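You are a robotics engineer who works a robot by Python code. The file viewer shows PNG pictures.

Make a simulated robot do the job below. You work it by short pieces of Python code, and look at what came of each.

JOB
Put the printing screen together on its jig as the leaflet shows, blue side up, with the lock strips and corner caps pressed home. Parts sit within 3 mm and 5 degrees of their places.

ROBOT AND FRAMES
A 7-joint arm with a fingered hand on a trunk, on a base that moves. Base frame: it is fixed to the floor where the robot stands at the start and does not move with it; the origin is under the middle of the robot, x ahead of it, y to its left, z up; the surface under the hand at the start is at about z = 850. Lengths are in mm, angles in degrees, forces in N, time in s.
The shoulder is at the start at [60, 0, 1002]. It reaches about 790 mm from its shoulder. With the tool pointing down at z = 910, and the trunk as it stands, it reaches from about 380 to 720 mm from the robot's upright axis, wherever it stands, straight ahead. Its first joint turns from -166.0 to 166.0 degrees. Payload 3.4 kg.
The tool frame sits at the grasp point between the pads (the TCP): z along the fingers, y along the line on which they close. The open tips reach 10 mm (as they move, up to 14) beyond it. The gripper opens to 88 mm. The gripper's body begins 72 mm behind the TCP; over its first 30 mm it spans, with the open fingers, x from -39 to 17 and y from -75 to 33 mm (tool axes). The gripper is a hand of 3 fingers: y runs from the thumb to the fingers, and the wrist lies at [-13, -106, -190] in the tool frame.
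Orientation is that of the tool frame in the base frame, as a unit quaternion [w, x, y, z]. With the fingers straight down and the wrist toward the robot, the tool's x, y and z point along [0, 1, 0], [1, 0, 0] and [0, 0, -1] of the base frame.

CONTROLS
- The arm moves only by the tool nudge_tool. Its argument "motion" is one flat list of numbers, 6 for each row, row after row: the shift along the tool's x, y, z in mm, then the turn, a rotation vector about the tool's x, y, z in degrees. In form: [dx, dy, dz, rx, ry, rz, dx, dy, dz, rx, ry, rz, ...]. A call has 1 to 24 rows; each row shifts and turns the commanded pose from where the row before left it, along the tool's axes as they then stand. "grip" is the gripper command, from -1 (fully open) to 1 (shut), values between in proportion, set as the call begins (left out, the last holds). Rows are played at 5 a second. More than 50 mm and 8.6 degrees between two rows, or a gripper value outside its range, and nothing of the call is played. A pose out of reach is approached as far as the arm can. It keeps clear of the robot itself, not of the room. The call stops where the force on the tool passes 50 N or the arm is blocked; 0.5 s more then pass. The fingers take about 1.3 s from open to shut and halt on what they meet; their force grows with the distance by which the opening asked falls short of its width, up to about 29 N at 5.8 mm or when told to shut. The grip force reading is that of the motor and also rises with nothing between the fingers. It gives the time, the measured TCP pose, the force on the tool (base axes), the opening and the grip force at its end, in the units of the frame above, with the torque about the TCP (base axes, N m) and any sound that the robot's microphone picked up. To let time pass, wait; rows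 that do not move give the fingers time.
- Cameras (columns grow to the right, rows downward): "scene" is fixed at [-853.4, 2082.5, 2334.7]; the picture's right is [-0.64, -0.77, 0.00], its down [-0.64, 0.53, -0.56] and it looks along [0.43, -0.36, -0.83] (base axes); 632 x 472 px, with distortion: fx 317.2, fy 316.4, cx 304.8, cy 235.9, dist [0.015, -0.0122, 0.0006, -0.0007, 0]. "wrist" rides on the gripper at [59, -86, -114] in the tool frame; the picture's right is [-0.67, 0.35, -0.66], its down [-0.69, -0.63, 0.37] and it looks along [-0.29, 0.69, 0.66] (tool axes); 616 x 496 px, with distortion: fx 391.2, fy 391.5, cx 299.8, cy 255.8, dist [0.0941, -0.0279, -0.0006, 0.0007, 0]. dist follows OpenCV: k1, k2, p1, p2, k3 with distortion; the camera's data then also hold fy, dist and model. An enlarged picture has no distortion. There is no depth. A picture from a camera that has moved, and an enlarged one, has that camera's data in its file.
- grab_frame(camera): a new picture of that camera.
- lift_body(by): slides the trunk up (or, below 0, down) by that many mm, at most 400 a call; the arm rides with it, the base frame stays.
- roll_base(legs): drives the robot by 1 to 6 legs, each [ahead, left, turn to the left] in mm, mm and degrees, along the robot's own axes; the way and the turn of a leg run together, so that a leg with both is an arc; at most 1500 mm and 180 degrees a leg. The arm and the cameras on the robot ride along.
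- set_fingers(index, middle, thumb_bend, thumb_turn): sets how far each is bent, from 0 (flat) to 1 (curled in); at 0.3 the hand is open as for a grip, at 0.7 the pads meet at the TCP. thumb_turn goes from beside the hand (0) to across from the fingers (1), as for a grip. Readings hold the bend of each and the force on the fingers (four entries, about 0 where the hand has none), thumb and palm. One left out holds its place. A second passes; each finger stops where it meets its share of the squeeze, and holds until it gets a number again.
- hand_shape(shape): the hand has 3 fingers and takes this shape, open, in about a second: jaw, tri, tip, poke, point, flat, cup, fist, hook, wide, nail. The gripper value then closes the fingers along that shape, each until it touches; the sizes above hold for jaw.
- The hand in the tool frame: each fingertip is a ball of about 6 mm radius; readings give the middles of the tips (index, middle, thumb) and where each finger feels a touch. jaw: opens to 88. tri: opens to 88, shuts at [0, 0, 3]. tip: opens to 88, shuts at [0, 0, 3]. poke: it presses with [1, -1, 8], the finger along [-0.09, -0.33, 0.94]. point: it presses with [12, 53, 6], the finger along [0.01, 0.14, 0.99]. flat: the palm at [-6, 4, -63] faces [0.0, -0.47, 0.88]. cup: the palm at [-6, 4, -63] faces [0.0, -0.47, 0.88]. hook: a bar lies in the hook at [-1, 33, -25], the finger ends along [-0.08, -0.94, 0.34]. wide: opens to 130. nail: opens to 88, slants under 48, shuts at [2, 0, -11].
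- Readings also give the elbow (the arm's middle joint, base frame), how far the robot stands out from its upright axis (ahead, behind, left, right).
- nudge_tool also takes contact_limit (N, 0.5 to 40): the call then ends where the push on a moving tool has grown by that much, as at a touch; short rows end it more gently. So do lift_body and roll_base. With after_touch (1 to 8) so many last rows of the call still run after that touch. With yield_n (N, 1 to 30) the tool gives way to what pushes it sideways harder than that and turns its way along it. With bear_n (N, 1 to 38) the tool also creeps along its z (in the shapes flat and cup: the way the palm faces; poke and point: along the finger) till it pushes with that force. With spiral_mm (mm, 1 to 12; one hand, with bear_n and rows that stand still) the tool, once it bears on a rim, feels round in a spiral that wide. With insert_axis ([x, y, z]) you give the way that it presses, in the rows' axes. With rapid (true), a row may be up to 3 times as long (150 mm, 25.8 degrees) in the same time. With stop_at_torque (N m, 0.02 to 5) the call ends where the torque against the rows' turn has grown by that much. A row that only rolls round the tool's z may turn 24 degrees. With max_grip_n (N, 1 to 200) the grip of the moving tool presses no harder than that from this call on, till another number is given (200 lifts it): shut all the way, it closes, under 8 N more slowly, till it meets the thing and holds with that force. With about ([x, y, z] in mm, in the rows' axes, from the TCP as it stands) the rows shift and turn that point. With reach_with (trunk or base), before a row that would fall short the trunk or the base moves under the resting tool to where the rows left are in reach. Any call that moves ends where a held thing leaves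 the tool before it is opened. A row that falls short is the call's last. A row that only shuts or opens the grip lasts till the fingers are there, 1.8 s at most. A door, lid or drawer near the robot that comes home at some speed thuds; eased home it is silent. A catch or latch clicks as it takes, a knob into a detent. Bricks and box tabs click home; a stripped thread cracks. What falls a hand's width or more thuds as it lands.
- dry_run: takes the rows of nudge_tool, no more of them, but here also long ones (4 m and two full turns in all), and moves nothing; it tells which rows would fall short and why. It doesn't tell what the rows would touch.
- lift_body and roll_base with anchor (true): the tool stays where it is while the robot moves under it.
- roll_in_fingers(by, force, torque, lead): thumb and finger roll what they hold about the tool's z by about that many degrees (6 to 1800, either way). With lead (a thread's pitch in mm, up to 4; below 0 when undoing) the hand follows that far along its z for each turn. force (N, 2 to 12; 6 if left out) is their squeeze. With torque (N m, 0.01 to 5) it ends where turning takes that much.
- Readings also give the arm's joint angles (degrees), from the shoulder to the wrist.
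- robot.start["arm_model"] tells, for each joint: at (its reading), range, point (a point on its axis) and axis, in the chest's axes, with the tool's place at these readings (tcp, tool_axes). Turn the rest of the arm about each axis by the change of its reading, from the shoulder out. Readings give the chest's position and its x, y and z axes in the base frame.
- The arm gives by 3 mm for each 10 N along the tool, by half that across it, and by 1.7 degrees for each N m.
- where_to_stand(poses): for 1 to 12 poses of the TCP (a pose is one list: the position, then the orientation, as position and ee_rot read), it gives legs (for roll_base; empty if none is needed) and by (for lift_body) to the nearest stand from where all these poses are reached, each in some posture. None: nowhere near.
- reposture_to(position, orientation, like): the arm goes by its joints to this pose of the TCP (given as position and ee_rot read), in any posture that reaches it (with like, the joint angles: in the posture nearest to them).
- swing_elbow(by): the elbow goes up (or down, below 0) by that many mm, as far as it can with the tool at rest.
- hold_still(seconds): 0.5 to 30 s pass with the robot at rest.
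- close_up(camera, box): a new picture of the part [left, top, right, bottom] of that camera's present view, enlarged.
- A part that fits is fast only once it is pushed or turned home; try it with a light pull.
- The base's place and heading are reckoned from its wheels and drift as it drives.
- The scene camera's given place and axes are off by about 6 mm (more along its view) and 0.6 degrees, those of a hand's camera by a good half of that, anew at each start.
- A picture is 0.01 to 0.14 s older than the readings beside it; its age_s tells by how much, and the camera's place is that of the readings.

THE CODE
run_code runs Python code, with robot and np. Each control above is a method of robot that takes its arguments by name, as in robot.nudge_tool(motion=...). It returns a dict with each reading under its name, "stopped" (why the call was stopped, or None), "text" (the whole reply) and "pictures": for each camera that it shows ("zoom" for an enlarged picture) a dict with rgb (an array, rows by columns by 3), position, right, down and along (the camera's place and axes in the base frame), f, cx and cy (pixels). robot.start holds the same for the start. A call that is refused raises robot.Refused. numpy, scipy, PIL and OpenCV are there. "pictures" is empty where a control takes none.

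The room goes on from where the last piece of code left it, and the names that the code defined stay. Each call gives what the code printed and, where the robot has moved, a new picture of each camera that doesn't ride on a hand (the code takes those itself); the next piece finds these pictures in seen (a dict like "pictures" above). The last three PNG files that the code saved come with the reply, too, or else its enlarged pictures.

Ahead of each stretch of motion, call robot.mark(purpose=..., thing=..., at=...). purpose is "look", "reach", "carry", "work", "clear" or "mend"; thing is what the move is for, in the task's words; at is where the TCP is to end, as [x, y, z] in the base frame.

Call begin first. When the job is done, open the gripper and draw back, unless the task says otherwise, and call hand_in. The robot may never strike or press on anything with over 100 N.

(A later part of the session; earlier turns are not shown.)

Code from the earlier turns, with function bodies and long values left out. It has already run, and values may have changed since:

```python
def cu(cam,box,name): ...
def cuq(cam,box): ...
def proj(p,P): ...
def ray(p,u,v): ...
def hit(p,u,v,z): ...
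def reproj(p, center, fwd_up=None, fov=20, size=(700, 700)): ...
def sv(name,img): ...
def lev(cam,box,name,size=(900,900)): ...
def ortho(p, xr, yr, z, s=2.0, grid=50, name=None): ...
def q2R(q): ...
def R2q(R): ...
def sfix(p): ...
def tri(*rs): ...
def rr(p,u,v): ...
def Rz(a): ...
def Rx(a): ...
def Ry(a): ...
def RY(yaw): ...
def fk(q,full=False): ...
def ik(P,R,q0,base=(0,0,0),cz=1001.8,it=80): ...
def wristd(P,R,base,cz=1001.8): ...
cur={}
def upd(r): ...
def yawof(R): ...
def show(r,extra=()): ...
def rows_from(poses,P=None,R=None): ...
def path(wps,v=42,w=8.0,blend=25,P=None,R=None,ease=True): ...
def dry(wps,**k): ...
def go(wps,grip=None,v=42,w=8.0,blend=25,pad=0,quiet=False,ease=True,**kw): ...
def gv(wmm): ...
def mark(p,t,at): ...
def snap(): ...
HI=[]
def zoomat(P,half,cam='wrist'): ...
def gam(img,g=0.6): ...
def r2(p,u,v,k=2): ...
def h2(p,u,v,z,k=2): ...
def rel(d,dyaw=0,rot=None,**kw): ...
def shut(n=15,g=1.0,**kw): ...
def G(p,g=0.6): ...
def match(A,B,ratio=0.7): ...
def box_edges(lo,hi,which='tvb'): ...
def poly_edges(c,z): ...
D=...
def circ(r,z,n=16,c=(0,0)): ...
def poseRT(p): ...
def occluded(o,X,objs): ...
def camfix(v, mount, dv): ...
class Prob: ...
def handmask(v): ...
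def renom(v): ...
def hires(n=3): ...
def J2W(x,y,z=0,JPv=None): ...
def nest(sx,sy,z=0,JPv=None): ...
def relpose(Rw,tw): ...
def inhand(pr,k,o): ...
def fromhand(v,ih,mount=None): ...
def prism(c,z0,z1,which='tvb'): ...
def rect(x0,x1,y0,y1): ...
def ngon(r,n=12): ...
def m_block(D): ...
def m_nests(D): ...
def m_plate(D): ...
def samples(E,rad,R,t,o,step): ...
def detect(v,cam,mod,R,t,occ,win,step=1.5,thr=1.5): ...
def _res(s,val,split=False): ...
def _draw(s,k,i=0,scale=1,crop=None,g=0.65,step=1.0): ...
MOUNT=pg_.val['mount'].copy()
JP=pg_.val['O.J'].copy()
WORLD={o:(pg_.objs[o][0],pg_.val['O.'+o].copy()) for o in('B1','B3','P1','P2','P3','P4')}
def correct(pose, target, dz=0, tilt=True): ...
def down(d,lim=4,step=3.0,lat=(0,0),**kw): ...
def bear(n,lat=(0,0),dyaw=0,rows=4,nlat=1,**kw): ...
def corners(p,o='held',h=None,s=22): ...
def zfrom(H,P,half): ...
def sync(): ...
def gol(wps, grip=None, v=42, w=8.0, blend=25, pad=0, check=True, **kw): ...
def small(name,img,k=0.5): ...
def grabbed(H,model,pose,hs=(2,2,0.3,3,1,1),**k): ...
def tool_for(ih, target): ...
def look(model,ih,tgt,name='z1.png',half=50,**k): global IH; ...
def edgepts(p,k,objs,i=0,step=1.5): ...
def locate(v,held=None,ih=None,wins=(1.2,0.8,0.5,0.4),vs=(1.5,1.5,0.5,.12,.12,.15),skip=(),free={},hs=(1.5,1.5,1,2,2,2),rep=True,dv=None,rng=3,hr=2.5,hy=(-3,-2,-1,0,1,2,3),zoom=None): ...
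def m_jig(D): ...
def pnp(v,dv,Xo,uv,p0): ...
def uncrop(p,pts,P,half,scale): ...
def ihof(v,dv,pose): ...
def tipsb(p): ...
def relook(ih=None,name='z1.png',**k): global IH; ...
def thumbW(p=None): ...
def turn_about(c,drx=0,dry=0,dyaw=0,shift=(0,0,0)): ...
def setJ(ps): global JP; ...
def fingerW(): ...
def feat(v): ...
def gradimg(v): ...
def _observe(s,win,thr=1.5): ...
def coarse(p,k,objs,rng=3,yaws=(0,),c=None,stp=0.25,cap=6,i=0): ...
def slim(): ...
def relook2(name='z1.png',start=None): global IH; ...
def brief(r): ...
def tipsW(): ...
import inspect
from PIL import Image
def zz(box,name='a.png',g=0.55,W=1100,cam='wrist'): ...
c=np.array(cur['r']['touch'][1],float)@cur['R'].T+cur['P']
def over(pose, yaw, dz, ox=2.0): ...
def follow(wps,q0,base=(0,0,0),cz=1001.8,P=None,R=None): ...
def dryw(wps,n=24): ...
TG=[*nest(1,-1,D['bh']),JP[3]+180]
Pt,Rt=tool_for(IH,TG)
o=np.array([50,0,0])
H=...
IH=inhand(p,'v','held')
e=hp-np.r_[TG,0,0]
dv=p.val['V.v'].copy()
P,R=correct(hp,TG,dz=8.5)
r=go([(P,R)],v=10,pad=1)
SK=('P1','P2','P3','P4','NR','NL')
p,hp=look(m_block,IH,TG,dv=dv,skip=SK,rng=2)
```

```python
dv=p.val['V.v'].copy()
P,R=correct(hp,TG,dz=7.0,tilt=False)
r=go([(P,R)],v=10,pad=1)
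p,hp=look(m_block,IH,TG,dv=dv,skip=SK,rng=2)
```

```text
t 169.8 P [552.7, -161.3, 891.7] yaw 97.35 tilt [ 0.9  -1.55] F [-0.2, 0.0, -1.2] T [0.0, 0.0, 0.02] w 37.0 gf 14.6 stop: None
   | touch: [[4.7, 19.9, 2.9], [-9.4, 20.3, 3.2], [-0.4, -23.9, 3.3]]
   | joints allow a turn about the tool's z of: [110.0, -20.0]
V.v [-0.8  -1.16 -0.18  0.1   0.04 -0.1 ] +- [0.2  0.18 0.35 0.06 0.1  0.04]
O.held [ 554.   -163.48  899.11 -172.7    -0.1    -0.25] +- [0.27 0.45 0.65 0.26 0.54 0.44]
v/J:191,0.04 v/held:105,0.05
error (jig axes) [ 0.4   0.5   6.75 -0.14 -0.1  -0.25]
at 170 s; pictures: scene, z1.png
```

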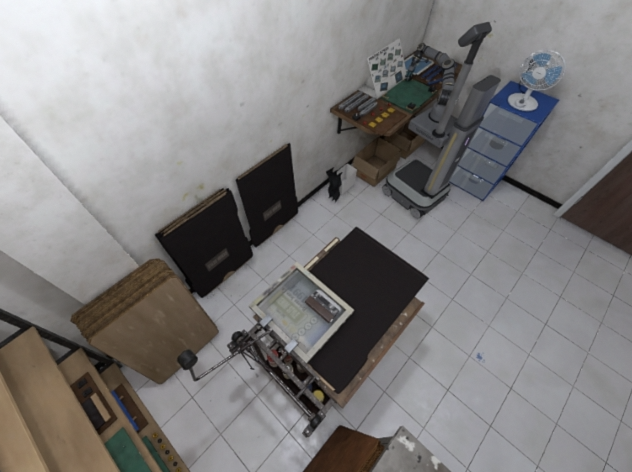

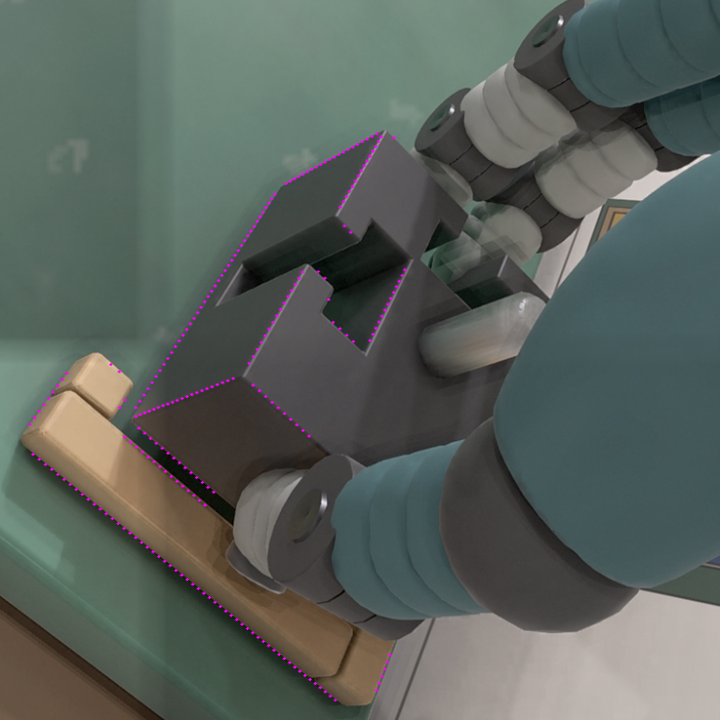

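```python
dv=p.val['V.v'].copy()
d=np.array(TG[:2])-hp[:2]
r=down(9,lim=3,step=2.25,lat=d)
p,hp=look(m_block,IH,TG,dv=dv,skip=SK,rng=2)
```

```text
t 171.4 P [552.2, -163.4, 885.1] yaw 97.35 tilt [ 0.79 -1.56] F [0.5, 1.4, -1.2] T [0.03, 0.03, 0.04] w 36.8 gf 15.5 stop: stopped in row 4: the force on the tool changed by as much as was asked; the commanded pose now lies on the row's line, as far along as the tool got
   | touch: [[4.8, 19.7, 2.2], [-8.9, 20.1, 2.5], [0.7, -24.2, 1.8]]
   | joints allow a turn about the tool's z of: [110.0, -20.0]
   | stopped in row 4: the force on the tool changed by as much as was asked; the commanded pose now lies on the row's line, as far along as the tool got
V.v [-0.69 -0.75 -0.23  0.08  0.05 -0.13] +- [0.21 0.21 0.35 0.05 0.1  0.04]
O.held [ 553.05 -164.52  892.57 -172.86    0.19   -0.52] +- [0.3  0.62 0.74 0.3  0.66 0.39]
v/J:178,0.05 v/held:89,0.02
error (jig axes) [-0.68 -0.41  0.21 -0.3   0.19 -0.52]
at 171 s; pictures: scene, z1.png
```

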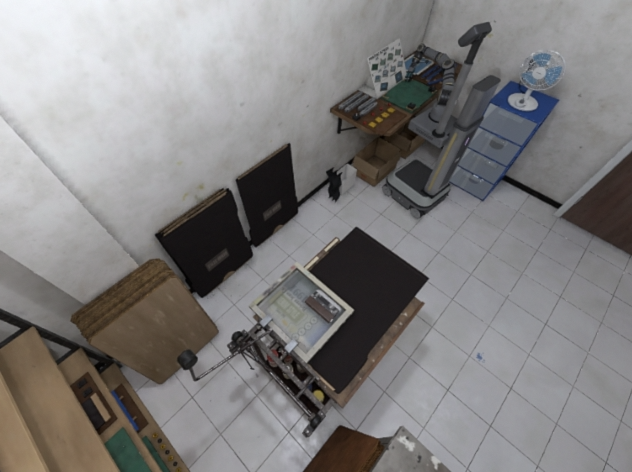

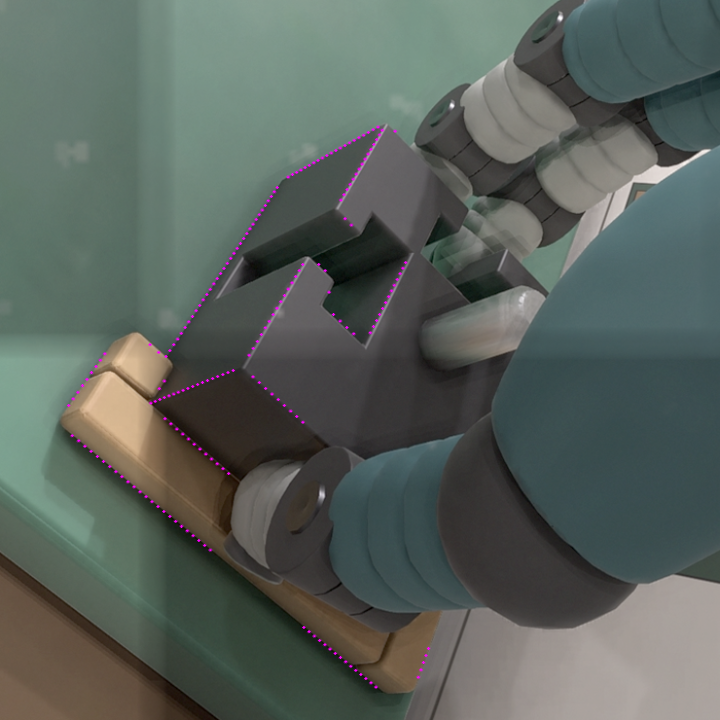

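```python
dv=p.val['V.v'].copy()
mark('clear','corner block',cur['P']+[0,0,35])
r=upd(robot.nudge_tool(motion=[0.0]*6,grip=gv(54)));brief(r)
if r['gripper_width']>50:
    r=rel([0,0,35],v=20,pad=1)
    WORLD['FR']=(m_block,np.r_[TG,0,0])
    H=hires();p=locate(H,dv=dv,skip=SK,free={'FR':(1,1,1,1.5,1.5,1.5)},rng=2)
    e=p.val['O.FR']-np.r_[TG,0,0];print('FR err',e)
    sv('z1.png',p.draw('v',scale=0.5))
```

```text
t 172.6 F [1.1, 0.4, -0.2] T [0.04, 0.02, 0.0] ff [0.1, 0.0] 0.1 bend [0.45, 0.45, 0.46, 1.0] tips [[4.9, 33.8, 3.8], [-9.0, 32.7, 2.9], [-0.5, -34.8, 2.7]] touch None None
t 173.6 P [551.0, -163.2, 918.3] yaw 97.23 tilt [ 0.9  -1.55] F [-0.4, -0.1, -0.1] T [-0.01, -0.03, 0.03] w 55.4 gf 0.1 stop: None
   | joints allow a turn about the tool's z of: [110.0, -20.0]
V.v [ 0.09 -1.04 -0.32  0.02  0.02 -0.17] +- [0.22 0.14 0.38 0.06 0.11 0.04]
O.FR [ 553.31 -164.22  892.01  187.24   -0.6     0.03] +- [0.24 0.34 0.55 0.21 0.46 0.31]
v/J:197,0.05 v/FR:143,0.02
FR err [-0.36 -0.18 -0.35 -0.2  -0.6   0.03]
at 174 s; pictures: scene, z1.png
```

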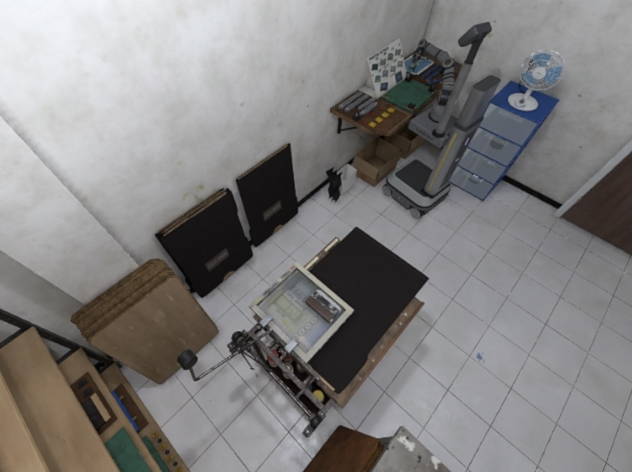

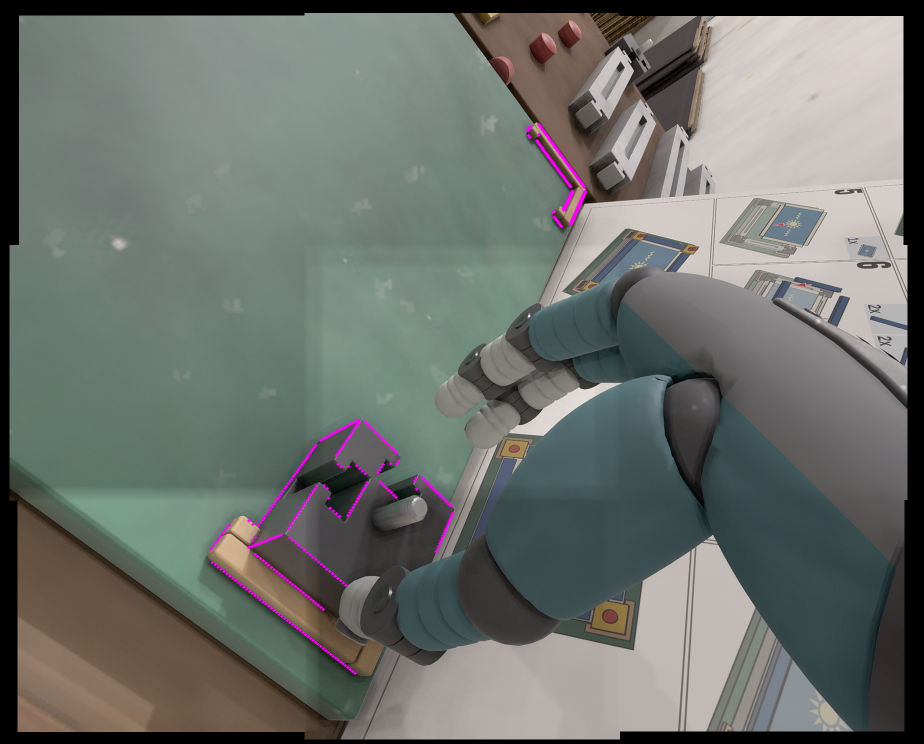

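```python
WORLD['FR']=(m_block,np.r_[p.val['O.FR'][:2],TG[2],p.val['O.FR'][3],0,0])
b4=np.array([479,510,882.2,7,0,0.])
Pg,Rg=over(b4,7,48)
o=np.array([-28,208,0.])
mark('reach','corner block',Pg)
r=gol([(cur['P']+[-10,0,35],cur['R']),(np.array([470,50,960.]),RY(40)),(Pg-o+[0,0,6],Rg)],grip=gv(66))
if r is not None and not r['stopped']:
    r=upd(robot.roll_base(legs=[[-28,208,0]]));show(r,('robot x, y, heading',))
    H=hires()
    sv('z1.png',np.array(Image.fromarray(H['rgb']).resize((H['rgb'].shape[1]*3//5,H['rgb'].shape[0]*3//5))))
```

```text
t 178.0 P [507.2, 304.9, 935.7] yaw 6.89 tilt [-0.08 -0.09] F [0.2, 0.7, -0.4] T [0.03, 0.02, -0.02] w 66.0 gf 0.0 stop: None
   | joints allow a turn about the tool's z of: [90.0, -140.0]
   aim [506.76 303.99 936.2 ] rows 16 joints [-71.4, 20.6, -33.0, 99.4, -18.0, 33.7, 48.6]
t 179.9 P [482.3, 504.9, 936.3] yaw 6.49 tilt [-0.08 -0.09] F [0.1, 0.0, -0.7] T [0.0, -0.02, -0.01] w 66.0 gf 0.0 stop: None
   | robot x, y, heading: [22.4, 206.9, -0.5]
at 180 s; pictures: scene, z1.png
```

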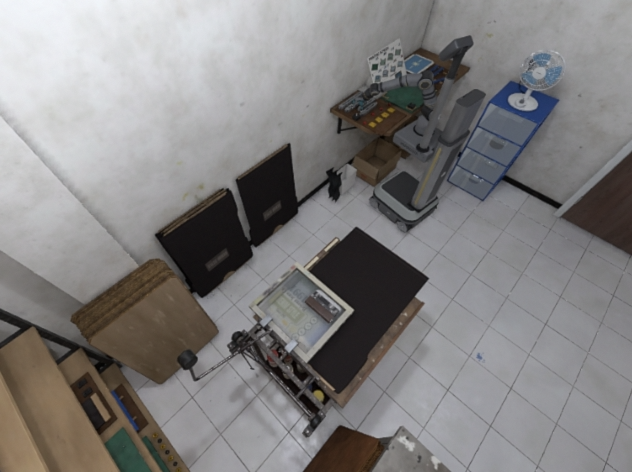

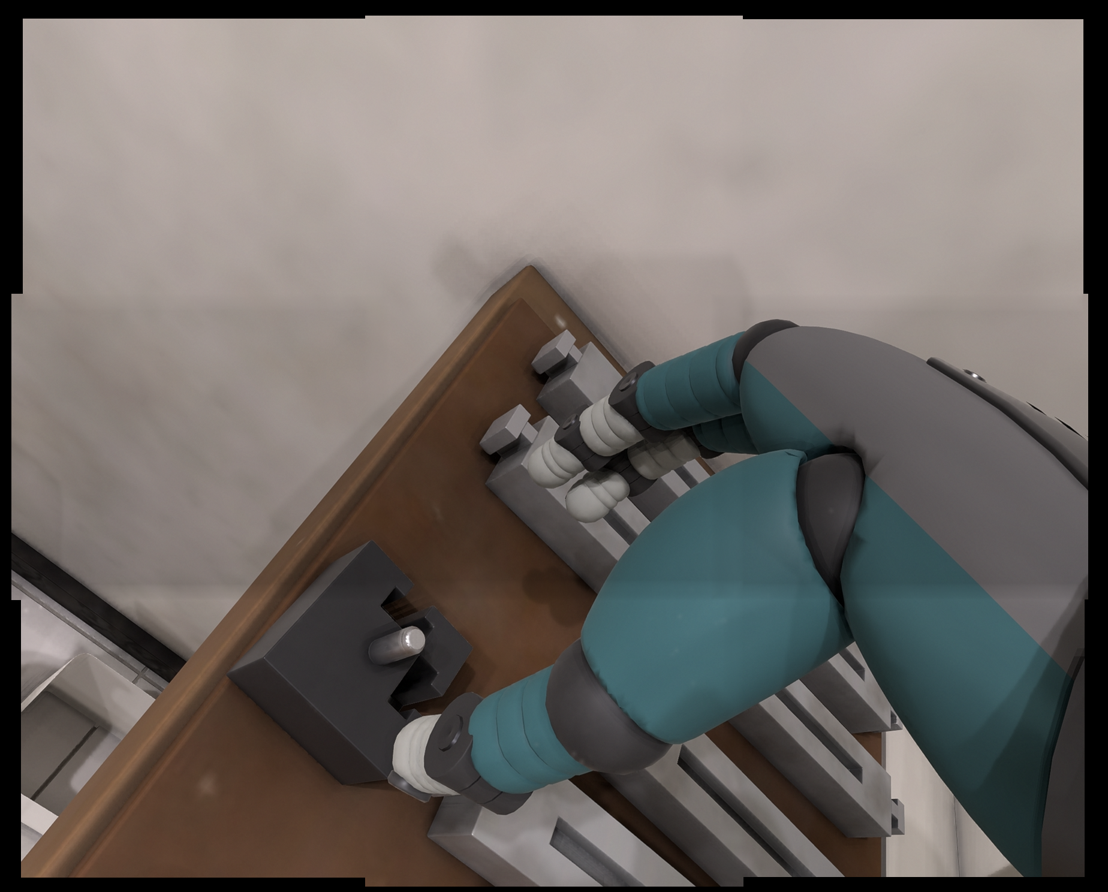

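```python
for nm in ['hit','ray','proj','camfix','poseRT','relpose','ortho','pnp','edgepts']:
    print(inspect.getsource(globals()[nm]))
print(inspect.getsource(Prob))
c=camfix(H,MOUNT,np.zeros(6))
for uv in [(265,660),(372,542),(472,648)]:
    print(hit(c,np.array(uv)/0.6,882.2))
```

```text
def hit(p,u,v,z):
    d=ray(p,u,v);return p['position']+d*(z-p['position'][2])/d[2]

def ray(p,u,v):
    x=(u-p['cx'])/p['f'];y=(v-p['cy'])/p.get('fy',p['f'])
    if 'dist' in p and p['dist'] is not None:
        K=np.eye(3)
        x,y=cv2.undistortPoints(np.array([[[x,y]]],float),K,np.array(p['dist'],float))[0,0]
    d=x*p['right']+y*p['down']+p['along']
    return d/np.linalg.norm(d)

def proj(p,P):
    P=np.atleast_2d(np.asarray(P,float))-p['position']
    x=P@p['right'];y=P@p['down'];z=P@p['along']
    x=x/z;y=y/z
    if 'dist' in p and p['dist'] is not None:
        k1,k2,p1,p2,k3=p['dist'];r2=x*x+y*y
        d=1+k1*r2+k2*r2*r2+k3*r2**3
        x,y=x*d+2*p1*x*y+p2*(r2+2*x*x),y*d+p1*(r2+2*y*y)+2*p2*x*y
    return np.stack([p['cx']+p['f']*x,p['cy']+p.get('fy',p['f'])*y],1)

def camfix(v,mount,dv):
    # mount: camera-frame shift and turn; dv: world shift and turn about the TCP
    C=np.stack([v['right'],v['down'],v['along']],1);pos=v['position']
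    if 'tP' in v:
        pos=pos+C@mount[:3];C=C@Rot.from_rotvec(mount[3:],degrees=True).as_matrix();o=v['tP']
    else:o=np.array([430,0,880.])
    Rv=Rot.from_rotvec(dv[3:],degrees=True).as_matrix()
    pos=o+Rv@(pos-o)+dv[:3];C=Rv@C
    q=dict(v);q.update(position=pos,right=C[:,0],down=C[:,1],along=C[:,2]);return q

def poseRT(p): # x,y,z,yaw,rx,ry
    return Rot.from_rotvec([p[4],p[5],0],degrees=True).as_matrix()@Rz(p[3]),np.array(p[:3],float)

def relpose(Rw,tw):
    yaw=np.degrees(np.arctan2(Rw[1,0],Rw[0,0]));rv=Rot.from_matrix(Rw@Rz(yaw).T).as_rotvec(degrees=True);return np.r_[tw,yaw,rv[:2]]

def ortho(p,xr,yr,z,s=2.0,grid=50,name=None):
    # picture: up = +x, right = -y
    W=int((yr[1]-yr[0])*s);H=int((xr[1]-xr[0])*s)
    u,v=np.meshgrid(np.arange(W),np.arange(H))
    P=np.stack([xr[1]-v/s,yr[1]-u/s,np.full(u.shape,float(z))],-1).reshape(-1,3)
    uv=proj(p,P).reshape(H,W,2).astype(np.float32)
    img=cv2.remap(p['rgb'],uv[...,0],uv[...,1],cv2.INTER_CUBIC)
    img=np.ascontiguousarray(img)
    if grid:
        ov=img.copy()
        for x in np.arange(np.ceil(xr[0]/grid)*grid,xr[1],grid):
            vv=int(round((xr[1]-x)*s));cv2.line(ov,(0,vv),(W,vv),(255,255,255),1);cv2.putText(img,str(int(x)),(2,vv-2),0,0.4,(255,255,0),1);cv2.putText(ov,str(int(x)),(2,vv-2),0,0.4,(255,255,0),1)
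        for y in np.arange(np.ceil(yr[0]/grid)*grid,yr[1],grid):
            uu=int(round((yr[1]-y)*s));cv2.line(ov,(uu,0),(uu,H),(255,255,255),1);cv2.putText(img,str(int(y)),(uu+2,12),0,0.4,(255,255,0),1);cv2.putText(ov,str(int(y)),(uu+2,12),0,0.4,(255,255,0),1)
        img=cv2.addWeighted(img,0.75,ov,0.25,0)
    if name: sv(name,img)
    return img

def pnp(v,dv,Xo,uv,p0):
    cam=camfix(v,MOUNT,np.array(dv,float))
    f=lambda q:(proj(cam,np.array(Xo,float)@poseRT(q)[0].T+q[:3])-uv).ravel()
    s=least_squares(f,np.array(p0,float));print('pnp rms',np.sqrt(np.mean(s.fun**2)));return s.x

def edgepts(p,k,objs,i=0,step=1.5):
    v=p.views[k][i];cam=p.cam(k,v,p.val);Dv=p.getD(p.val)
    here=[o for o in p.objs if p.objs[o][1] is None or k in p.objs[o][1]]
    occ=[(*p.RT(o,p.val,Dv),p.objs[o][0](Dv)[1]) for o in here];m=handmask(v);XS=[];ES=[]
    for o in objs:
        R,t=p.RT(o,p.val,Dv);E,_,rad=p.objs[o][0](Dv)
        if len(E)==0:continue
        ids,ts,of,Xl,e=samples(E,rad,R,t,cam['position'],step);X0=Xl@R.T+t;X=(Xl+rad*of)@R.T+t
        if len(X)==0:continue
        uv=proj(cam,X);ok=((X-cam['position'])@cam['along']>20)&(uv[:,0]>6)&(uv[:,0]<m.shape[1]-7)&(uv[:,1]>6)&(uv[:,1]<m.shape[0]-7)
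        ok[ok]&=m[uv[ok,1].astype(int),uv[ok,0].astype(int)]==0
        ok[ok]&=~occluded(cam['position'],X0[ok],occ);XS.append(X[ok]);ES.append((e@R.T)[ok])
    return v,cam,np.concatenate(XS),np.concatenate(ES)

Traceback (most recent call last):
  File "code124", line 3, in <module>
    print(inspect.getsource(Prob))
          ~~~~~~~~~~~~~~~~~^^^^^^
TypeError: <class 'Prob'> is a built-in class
at 180 s; pictures: none, as the robot has not moved
```

```python
c=camfix(H,MOUNT,np.zeros(6))
for uv in [(265,660),(372,542),(472,648)]:
    print(hit(c,*(np.array(uv)/0.6),882.2))
```

```text
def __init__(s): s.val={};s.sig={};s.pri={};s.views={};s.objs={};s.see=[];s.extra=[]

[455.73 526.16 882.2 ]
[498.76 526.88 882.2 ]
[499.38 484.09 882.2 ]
at 180 s; pictures: none, as the robot has not moved
```

```python
HB4=H
p=Prob();p.view('v',H,(0.01,0.01,0.5,.1,.1,0.01));p.obj('B4',m_block,[477.5,505.2,882.2,0.9,0,0],sig=(3,3,0.1,3,0,0))
p.solve((1.5,1,0.6,0.4));p.report()
b4=p.val['O.B4'].copy();dv=p.val['V.v'].copy()
sv('z1.png',p.draw('v',crop=(b4[:3],55)))
c=p.cam('v',H,p.val)
sv('z2.png',gam(ortho(c,(440,720),(200,580),882,s=3),0.7))
zz([250,160,400,290],'z3.png',W=900)
```

```text
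V.v [-0.    0.    0.37  0.03  0.    0.  ] +- [0.01 0.01 0.31 0.1  0.09 0.01]
O.B4 [477.99 505.12 882.19   0.52   0.     0.  ] +- [0.17 0.14 0.1  0.16 0.   0.  ]
v/B4:201,0.05
at 180 s; pictures: z1.png, z2.png, z3.png
```

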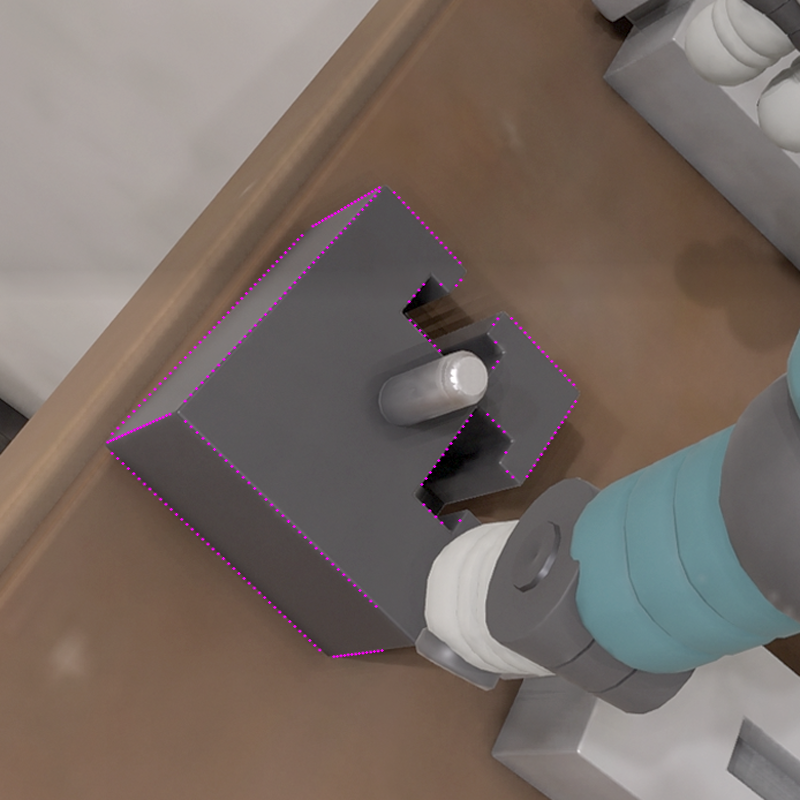

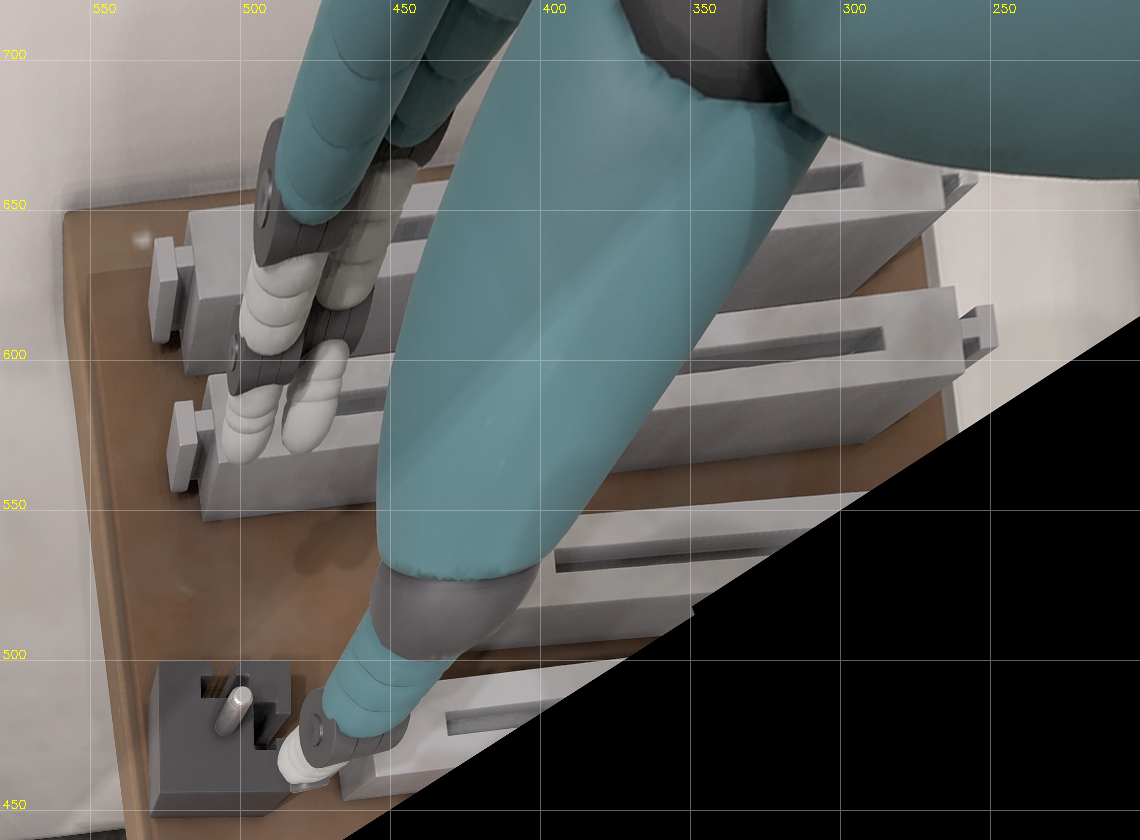

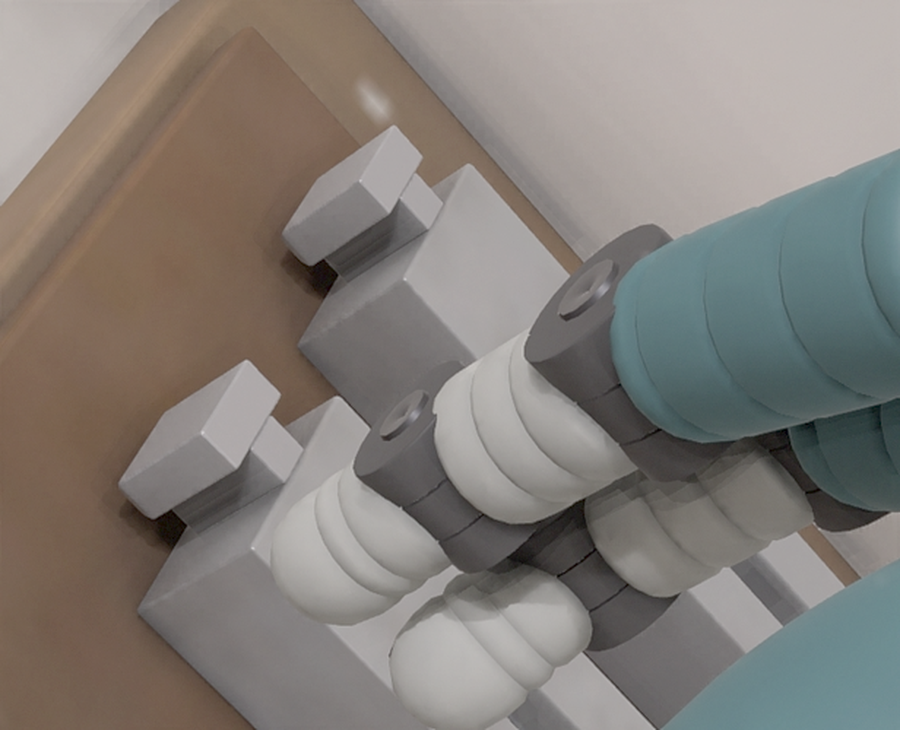

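```python
Pg,Rg=over(b4,b4[3],-6);Pg=Pg-dv[:3]
mark('reach','corner block',Pg)
r=go([(Pg+[0,0,25],Rg),(Pg,Rg)],v=18,pad=1,grip=gv(58),blend=8)
H=hires();HB4b=H
p=Prob();p.view('v',H,(0.01,0.01,0.5,.1,.1,0.01));p.obj('B4',m_block,b4,sig=(3,3,0.1,3,0,0))
d=coarse(p,'v',['B4'],3,(-1,0,1),b4);p.val['O.B4'][[0,1,3]]+=d
p.solve((1,0.6,0.4));p.report()
b4=p.val['O.B4'].copy();O=cur['P']+p.val['V.v'][:3];print('block in tool',cur['R'].T@(b4[:3]-O),r['fingertips'])
sv('z1.png',p.draw('v',scale=0.5))
```

```text
t 181.4 P [478.1, 505.6, 876.6] yaw 0.32 tilt [-0.24 -0.08] F [0.5, 0.4, 0.3] T [-0.01, -0.05, -0.04] w 59.7 gf 0.1 stop: None
   | joints allow a turn about the tool's z of: [90.0, -150.0]
V.v [-0.    0.   -0.01  0.02  0.01  0.  ] +- [0.01 0.01 0.34 0.1  0.1  0.01]
O.B4 [478.1  503.99 882.19   0.22   0.     0.  ] +- [0.26 0.14 0.1  0.23 0.   0.  ]
v/B4:128,0.06
block in tool [-1.63  0.   -5.59] [[5.4, 35.0, 4.6], [-8.9, 35.0, 2.7], [-0.2, -36.1, 3.1]]
at 181 s; pictures: scene, z1.png
```

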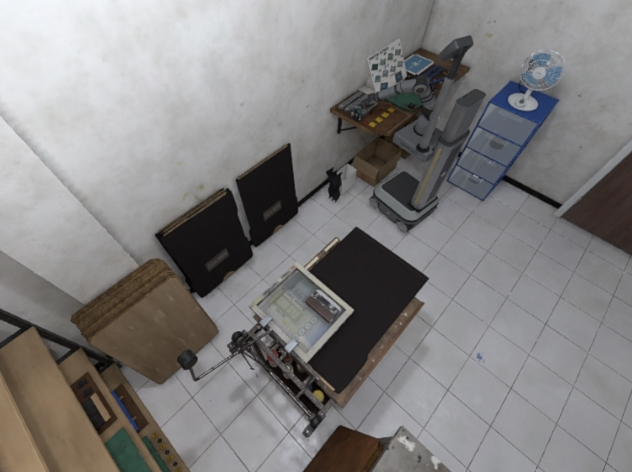

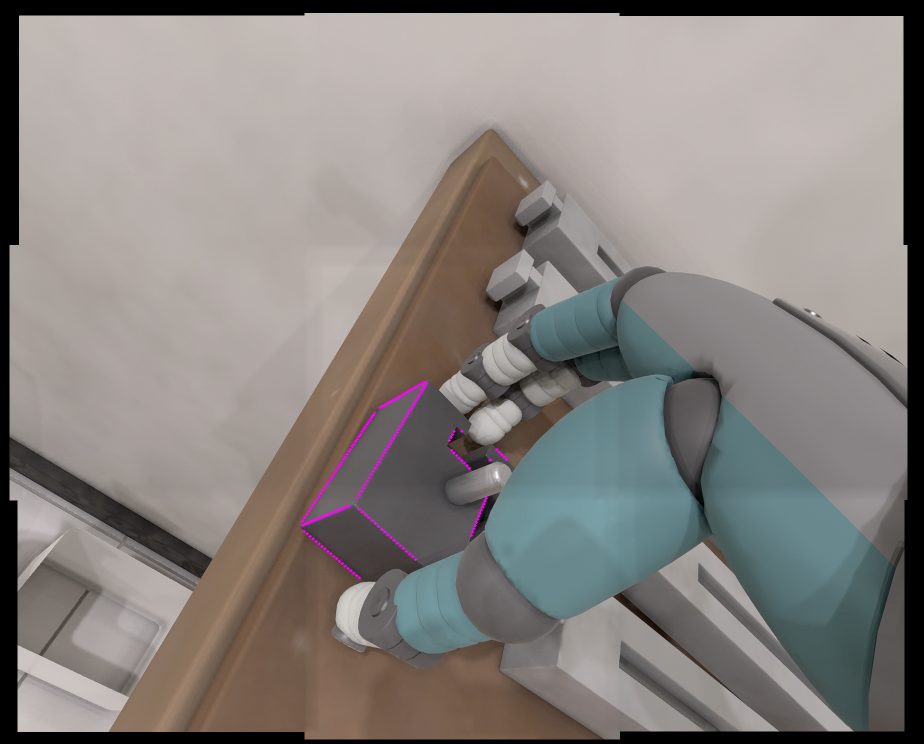

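```python
r=shut(15)
H=hires()
p=Prob();p.view('v',H,(0.01,0.01,0.5,.1,.1,0.01));p.obj('held',m_block,b4,sig=(2,2,0.1,2,1,1))
p.solve((1,0.6,0.4));p.report();IH=inhand(p,'v','held');print(tipsb(p))
TG=[*nest(1,1,D['bh']),JP[3]-90]
Pt,Rt=tool_for(IH,TG);print(Pt,yawof(Rt))
if 34<r['gripper_width']<42:
    mark('carry','corner block',Pt)
    r=gol([(cur['P']+[0,0,55],cur['R']),(Pt+[-15,30,55],Rt),(Pt+[0,0,26],Rt)],pad=1)
    H=hires()
    SK=('P1','P2','P3','P4')
    p=locate(H,m_block,IH,skip=SK,vs=(5,5,1,.15,.15,.7),rng=6)
    IH=inhand(p,'v','held');hp=p.val['O.held']
    e=hp-np.r_[TG,0,0];e[3]=(e[3]+180)%360-180;print('err',e)
    sv('z1.png',p.draw('v',scale=0.6))
```

```text
t 182.9 P [478.1, 505.8, 876.6] yaw 0.32 tilt [-0.24 -0.08] F [1.4, 0.3, 1.0] T [0.0, -0.02, 0.0] w 38.0 gf 15.1 stop: None
   | mean force: [-0.14, 0.06, -0.15]
   | finger forces: [7.9, 4.7, 0.0, 0.1, 12.6, 0.0]
   | fingertips: [[4.8, 24.0, 3.2], [-10.6, 24.0, 3.2], [0.0, -26.8, 3.3]]
   | touch: [[5.1, 21.0, 3.0], [-9.5, 19.9, 3.1], [-0.2, -22.7, 2.9]]
   | joints allow a turn about the tool's z of: [90.0, -150.0]
V.v [ 0.   -0.   -0.04  0.    0.    0.  ] +- [0.01 0.01 0.38 0.1  0.1  0.01]
O.held [477.47 504.11 882.19  -0.53  -0.41  -0.07] +- [0.28 0.16 0.1  0.24 0.32 0.48]
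v/held:107,0.03
[[ 24.54   6.9   -8.79]
 [ 24.76  -8.5   -8.84]
 [-26.19   1.35  -8.92]]
[516.96 133.03 886.63] -81.70939449296422
t 186.7 P [517.1, 132.8, 913.0] yaw -81.74 tilt [ 0.25 -0.21] F [-0.3, -0.1, -0.5] T [-0.03, -0.03, 0.0] w 36.5 gf 15.0 stop: None
   | touch: [[4.7, 20.6, 2.8], [-9.5, 20.3, 4.0], [0.7, -24.1, 2.2]]
   | joints allow a turn about the tool's z of: [90.0, -60.0]
   aim [516.96 133.03 912.63] rows 15 joints [-50.8, 31.9, -57.3, 100.7, -12.2, 54.4, 87.3]
V.v [-0.66  2.91  0.02 -0.13 -0.04 -0.03] +- [0.14 0.17 0.47 0.08 0.12 0.02]
O.held [514.67 136.3  918.99 -83.1    0.38  -0.88] +- [0.21 0.37 0.63 0.24 0.51 0.35]
v/J:201,0.12 v/FR:189,0.08 v/held:107,0.04
err [-0.15  2.86 26.63 -0.54  0.38 -0.88]
at 187 s; pictures: scene, z1.png
```

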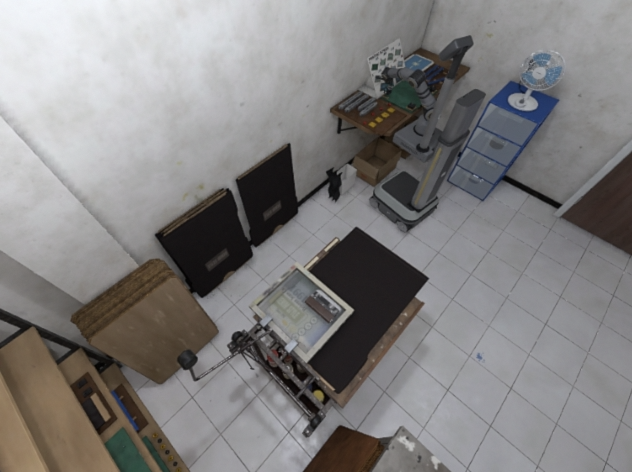

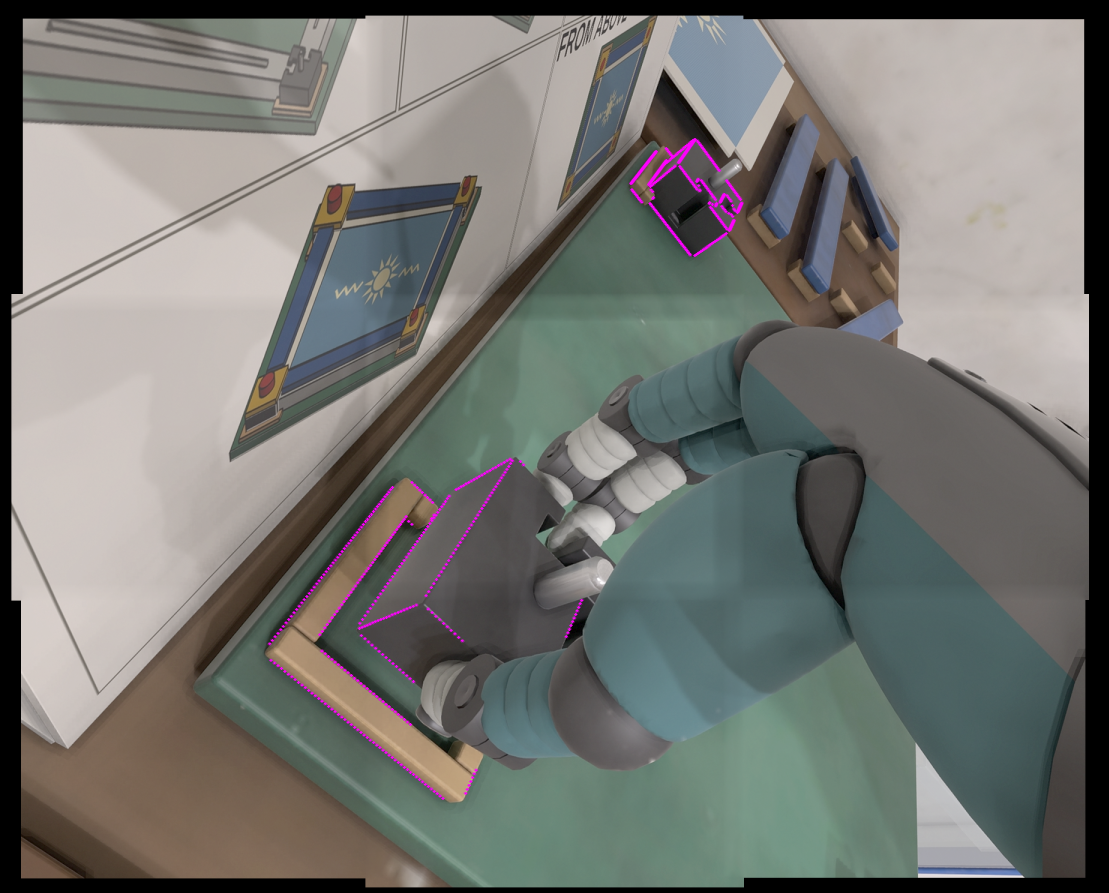

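```python
dv=p.val['V.v'].copy()
P,R=correct(hp,TG,dz=7.5)
r=go([(P,R)],v=10,pad=1)
p,hp=look(m_block,IH,TG,dv=dv,skip=SK,rng=2)
```

```text
t 187.7 P [516.6, 131.0, 893.3] yaw -81.28 tilt [-0.4   0.66] F [0.9, -0.2, -0.9] T [-0.04, -0.02, 0.03] w 36.5 gf 14.9 stop: None
   | touch: [[5.2, 20.3, 3.1], [-8.9, 20.4, 2.6], [0.5, -23.9, 2.3]]
   | joints allow a turn about the tool's z of: [100.0, -60.0]
V.v [-0.86  2.42 -0.36 -0.05 -0.04  0.02] +- [0.11 0.17 0.32 0.05 0.1  0.02]
O.held [513.57 134.18 899.45 -82.54   0.07   0.04] +- [0.19 0.36 0.54 0.25 0.51 0.34]
v/J:182,0.07 v/FR:187,0.10 v/held:107,0.03
error (jig axes) [-1.15  0.9   7.1   0.02  0.07  0.04]
at 188 s; pictures: scene, z1.png
```

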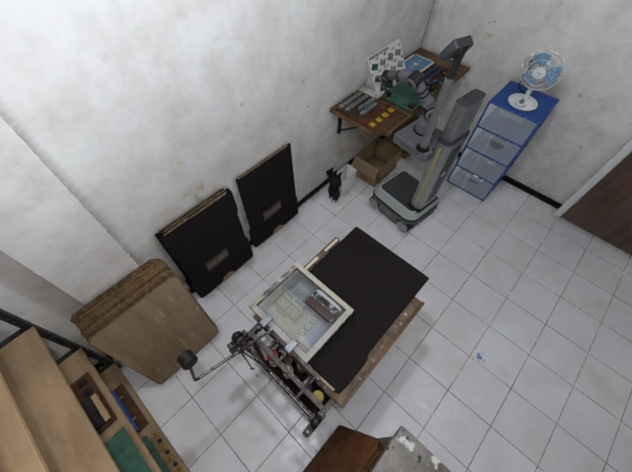

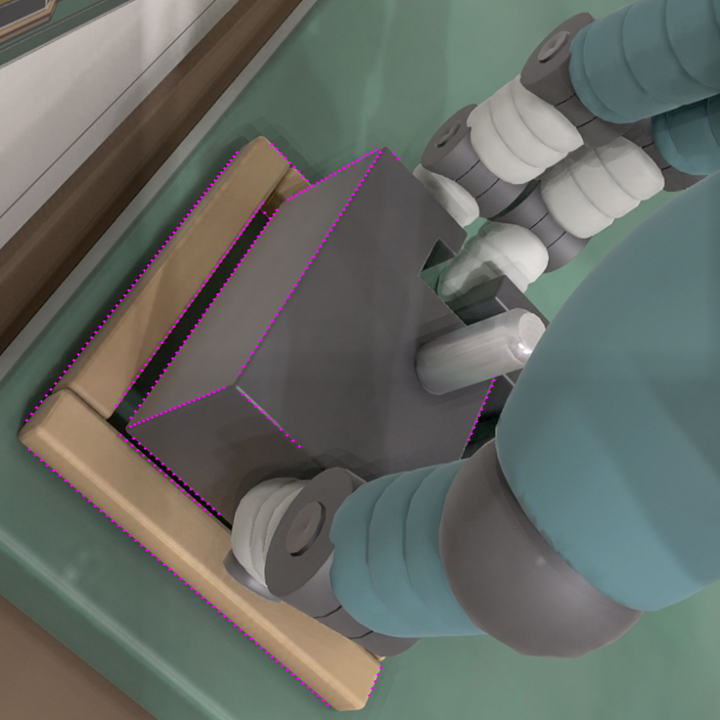

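```python
def setdown(lat,d,lim=3,step=2.25,first=0.6,dyaw=0,**kw):
    Rt_=cur['R'].T
    m=list(Rt_@np.array([lat[0],lat[1],-first]))+list(Rt_@np.array([0,0,dyaw]))
    n=max(1,int(np.ceil((d-first)/step)))
    m+=(list(Rt_@np.array([0,0,-(d-first)/n]))+[0,0,0])*n
    r=upd(robot.nudge_tool(motion=[float(x) for x in m],contact_limit=lim,**kw));show(r);return r
dv=p.val['V.v'].copy()
r=setdown(np.array(TG[:2])-hp[:2],9.5)
p,hp=look(m_block,IH,TG,dv=dv,skip=SK,rng=2)
```

```text
t 189.2 P [517.8, 130.1, 891.6] yaw -81.28 tilt [-0.4   0.66] F [-1.7, -0.8, -0.2] T [-0.01, -0.01, 0.0] w 36.8 gf 15.2 stop: stopped in row 5: the force on the tool changed by as much as was asked; the commanded pose now lies on the row's line, as far along as the tool got
   | touch: [[5.0, 20.6, 3.9], [-8.7, 19.8, 3.0], [1.4, -23.9, 1.9]]
   | joints allow a turn about the tool's z of: [90.0, -60.0]
   | stopped in row 5: the force on the tool changed by as much as was asked; the commanded pose now lies on the row's line, as far along as the tool got
V.v [-0.34  2.7  -0.55 -0.03 -0.06  0.  ] +- [0.11 0.17 0.34 0.06 0.1  0.02]
O.held [515.14 133.49 897.3  -82.46   0.27  -1.96] +- [0.19 0.36 0.55 0.28 0.53 0.35]
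v/J:156,0.04 v/FR:188,0.09 v/held:106,0.03
error (jig axes) [ 0.32  0.    4.95  0.1   0.27 -1.96]
at 189 s; pictures: scene, z1.png
```

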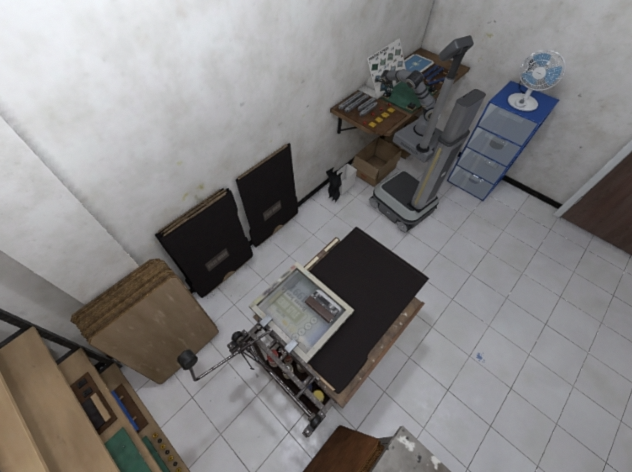

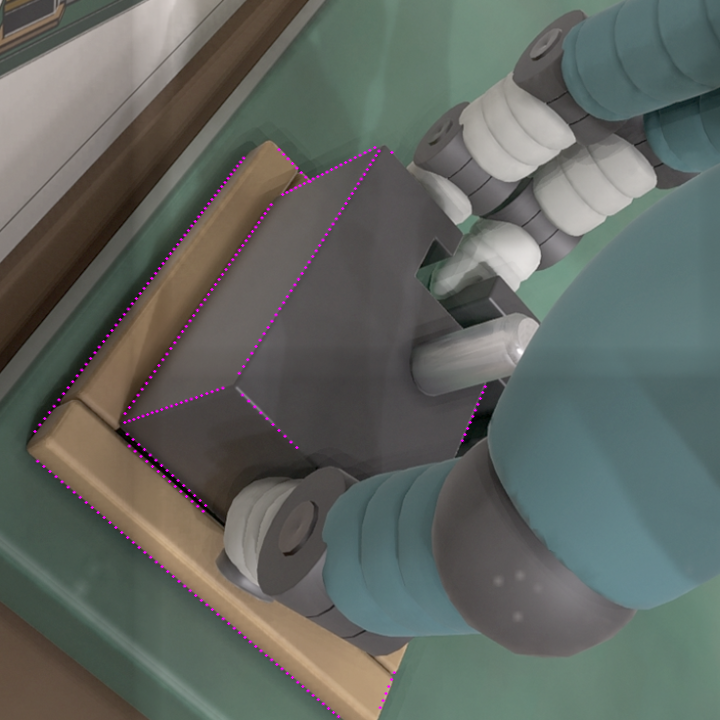

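```python
dv=p.val['V.v'].copy()
P,R=correct(hp,TG,dz=4.7)
r=go([(P+Rz(JP[3])@[-0.3,0,0],R)],v=10)
r=down(7,lim=3.5,step=2.3)
p,hp=look(m_block,IH,TG,dv=dv,skip=SK,rng=2)
```

```text
t 190.0 P [517.5, 130.5, 891.8] yaw -81.16 tilt [-0.66  2.59] F [0.4, -1.1, 1.1] T [0.0, 0.01, -0.03] w 36.8 gf 14.3 stop: None
   | touch: [[5.2, 19.9, 3.5], [-8.9, 19.8, 3.3], [0.8, -23.5, 2.1]]
   | joints allow a turn about the tool's z of: [80.0, -60.0]
t 191.3 P [518.2, 130.1, 889.2] yaw -81.27 tilt [-0.77  2.58] F [-0.2, 0.1, 3.0] T [0.05, -0.05, -0.03] w 36.5 gf 15.4 stop: stopped in row 4: the force on the tool changed by as much as was asked; the commanded pose now lies on the row's line, as far along as the tool got
   | touch: [[4.6, 20.2, 2.8], [-9.0, 20.4, 3.2], [-0.2, -23.6, 2.2]]
   | joints allow a turn about the tool's z of: [90.0, -60.0]
   | stopped in row 4: the force on the tool changed by as much as was asked; the commanded pose now lies on the row's line, as far along as the tool got
V.v [-0.76  2.16 -0.53 -0.09 -0.08  0.02] +- [0.11 0.18 0.32 0.06 0.1  0.02]
O.held [513.53 132.61 895.44 -81.44   0.43  -3.93] +- [0.23 0.48 0.68 0.42 0.6  0.46]
v/J:177,0.06 v/FR:187,0.09 v/held:78,0.07
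error (jig axes) [-1.39 -0.66  3.08  1.12  0.43 -3.93]
at 191 s; pictures: scene, z1.png
```

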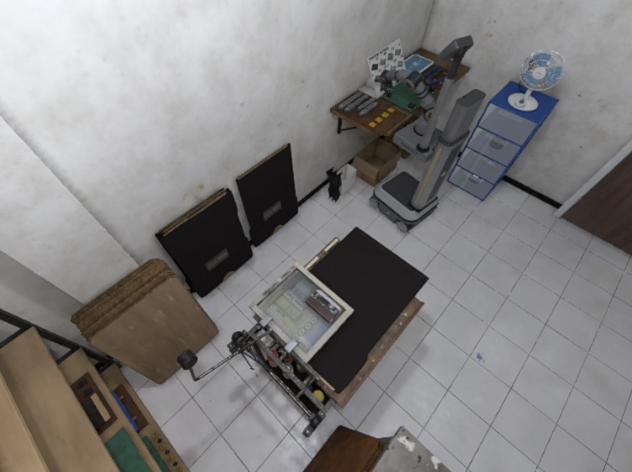

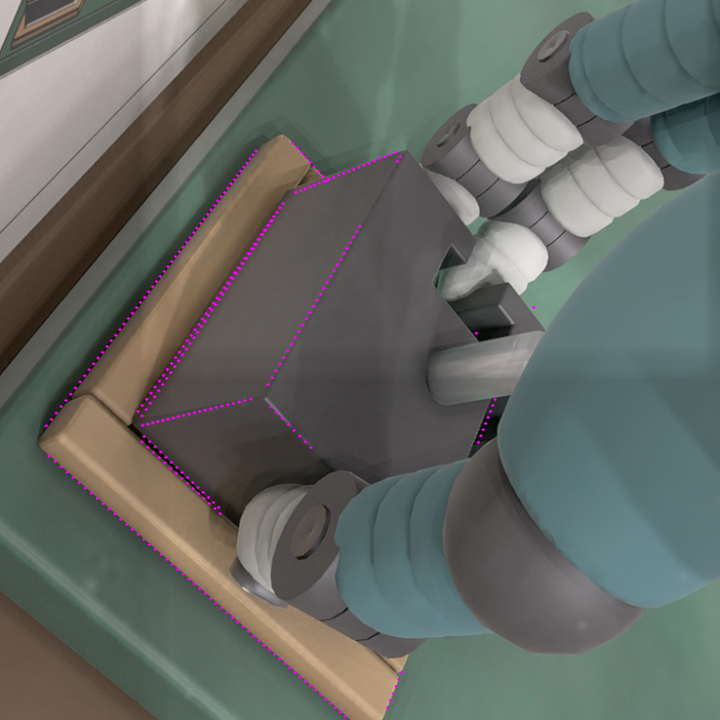

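```python
H=HI[-1] if False else hires()
best=None
for q in [hp,hp+[-.5,0,0,-1,0,-2],hp+[0,.5,0,-1,0,-1],hp+[-1,0,0,0,0,-3]]:
    p=locate(H,m_block,ihof(H,dv,q),dv=dv,skip=SK,rng=1.5,hr=1.0,hy=(-1,0,1),hs=(2,2,2,3,3,3),rep=False,wins=(1.5,1.0,.7,.5))
    sc=sum((np.abs(r)<0.12).sum() for (a,b,o,d),r in zip(p.obs,p.res(p.val,True)) if o=='held');print(sc,p.val['O.held'])
    if best is None or sc>best[0]:best=(sc,p)
p=best[1];hp=p.val['O.held'];IH=inhand(p,'v','held')
print(corners(p)-[110,150,0])
sv('z1.png',p.draw('v',crop=(hp[:3]-[0,0,10],45),scale=1.2))
```

```text
69 [513.99 133.62 895.74 -81.92   1.53  -6.21]
69 [513.99 133.66 895.76 -81.94   1.54  -6.25]
69 [513.99 133.64 895.75 -81.92   1.54  -6.23]
73 [513.96 133.59 895.67 -81.91   1.49  -6.29]
[[-20.23  22.3    1.23]
 [-19.7  -21.69   0.78]
 [ 24.02 -21.22   5.71]
 [ 23.49  22.77   6.16]]
at 191 s; pictures: z1.png
```

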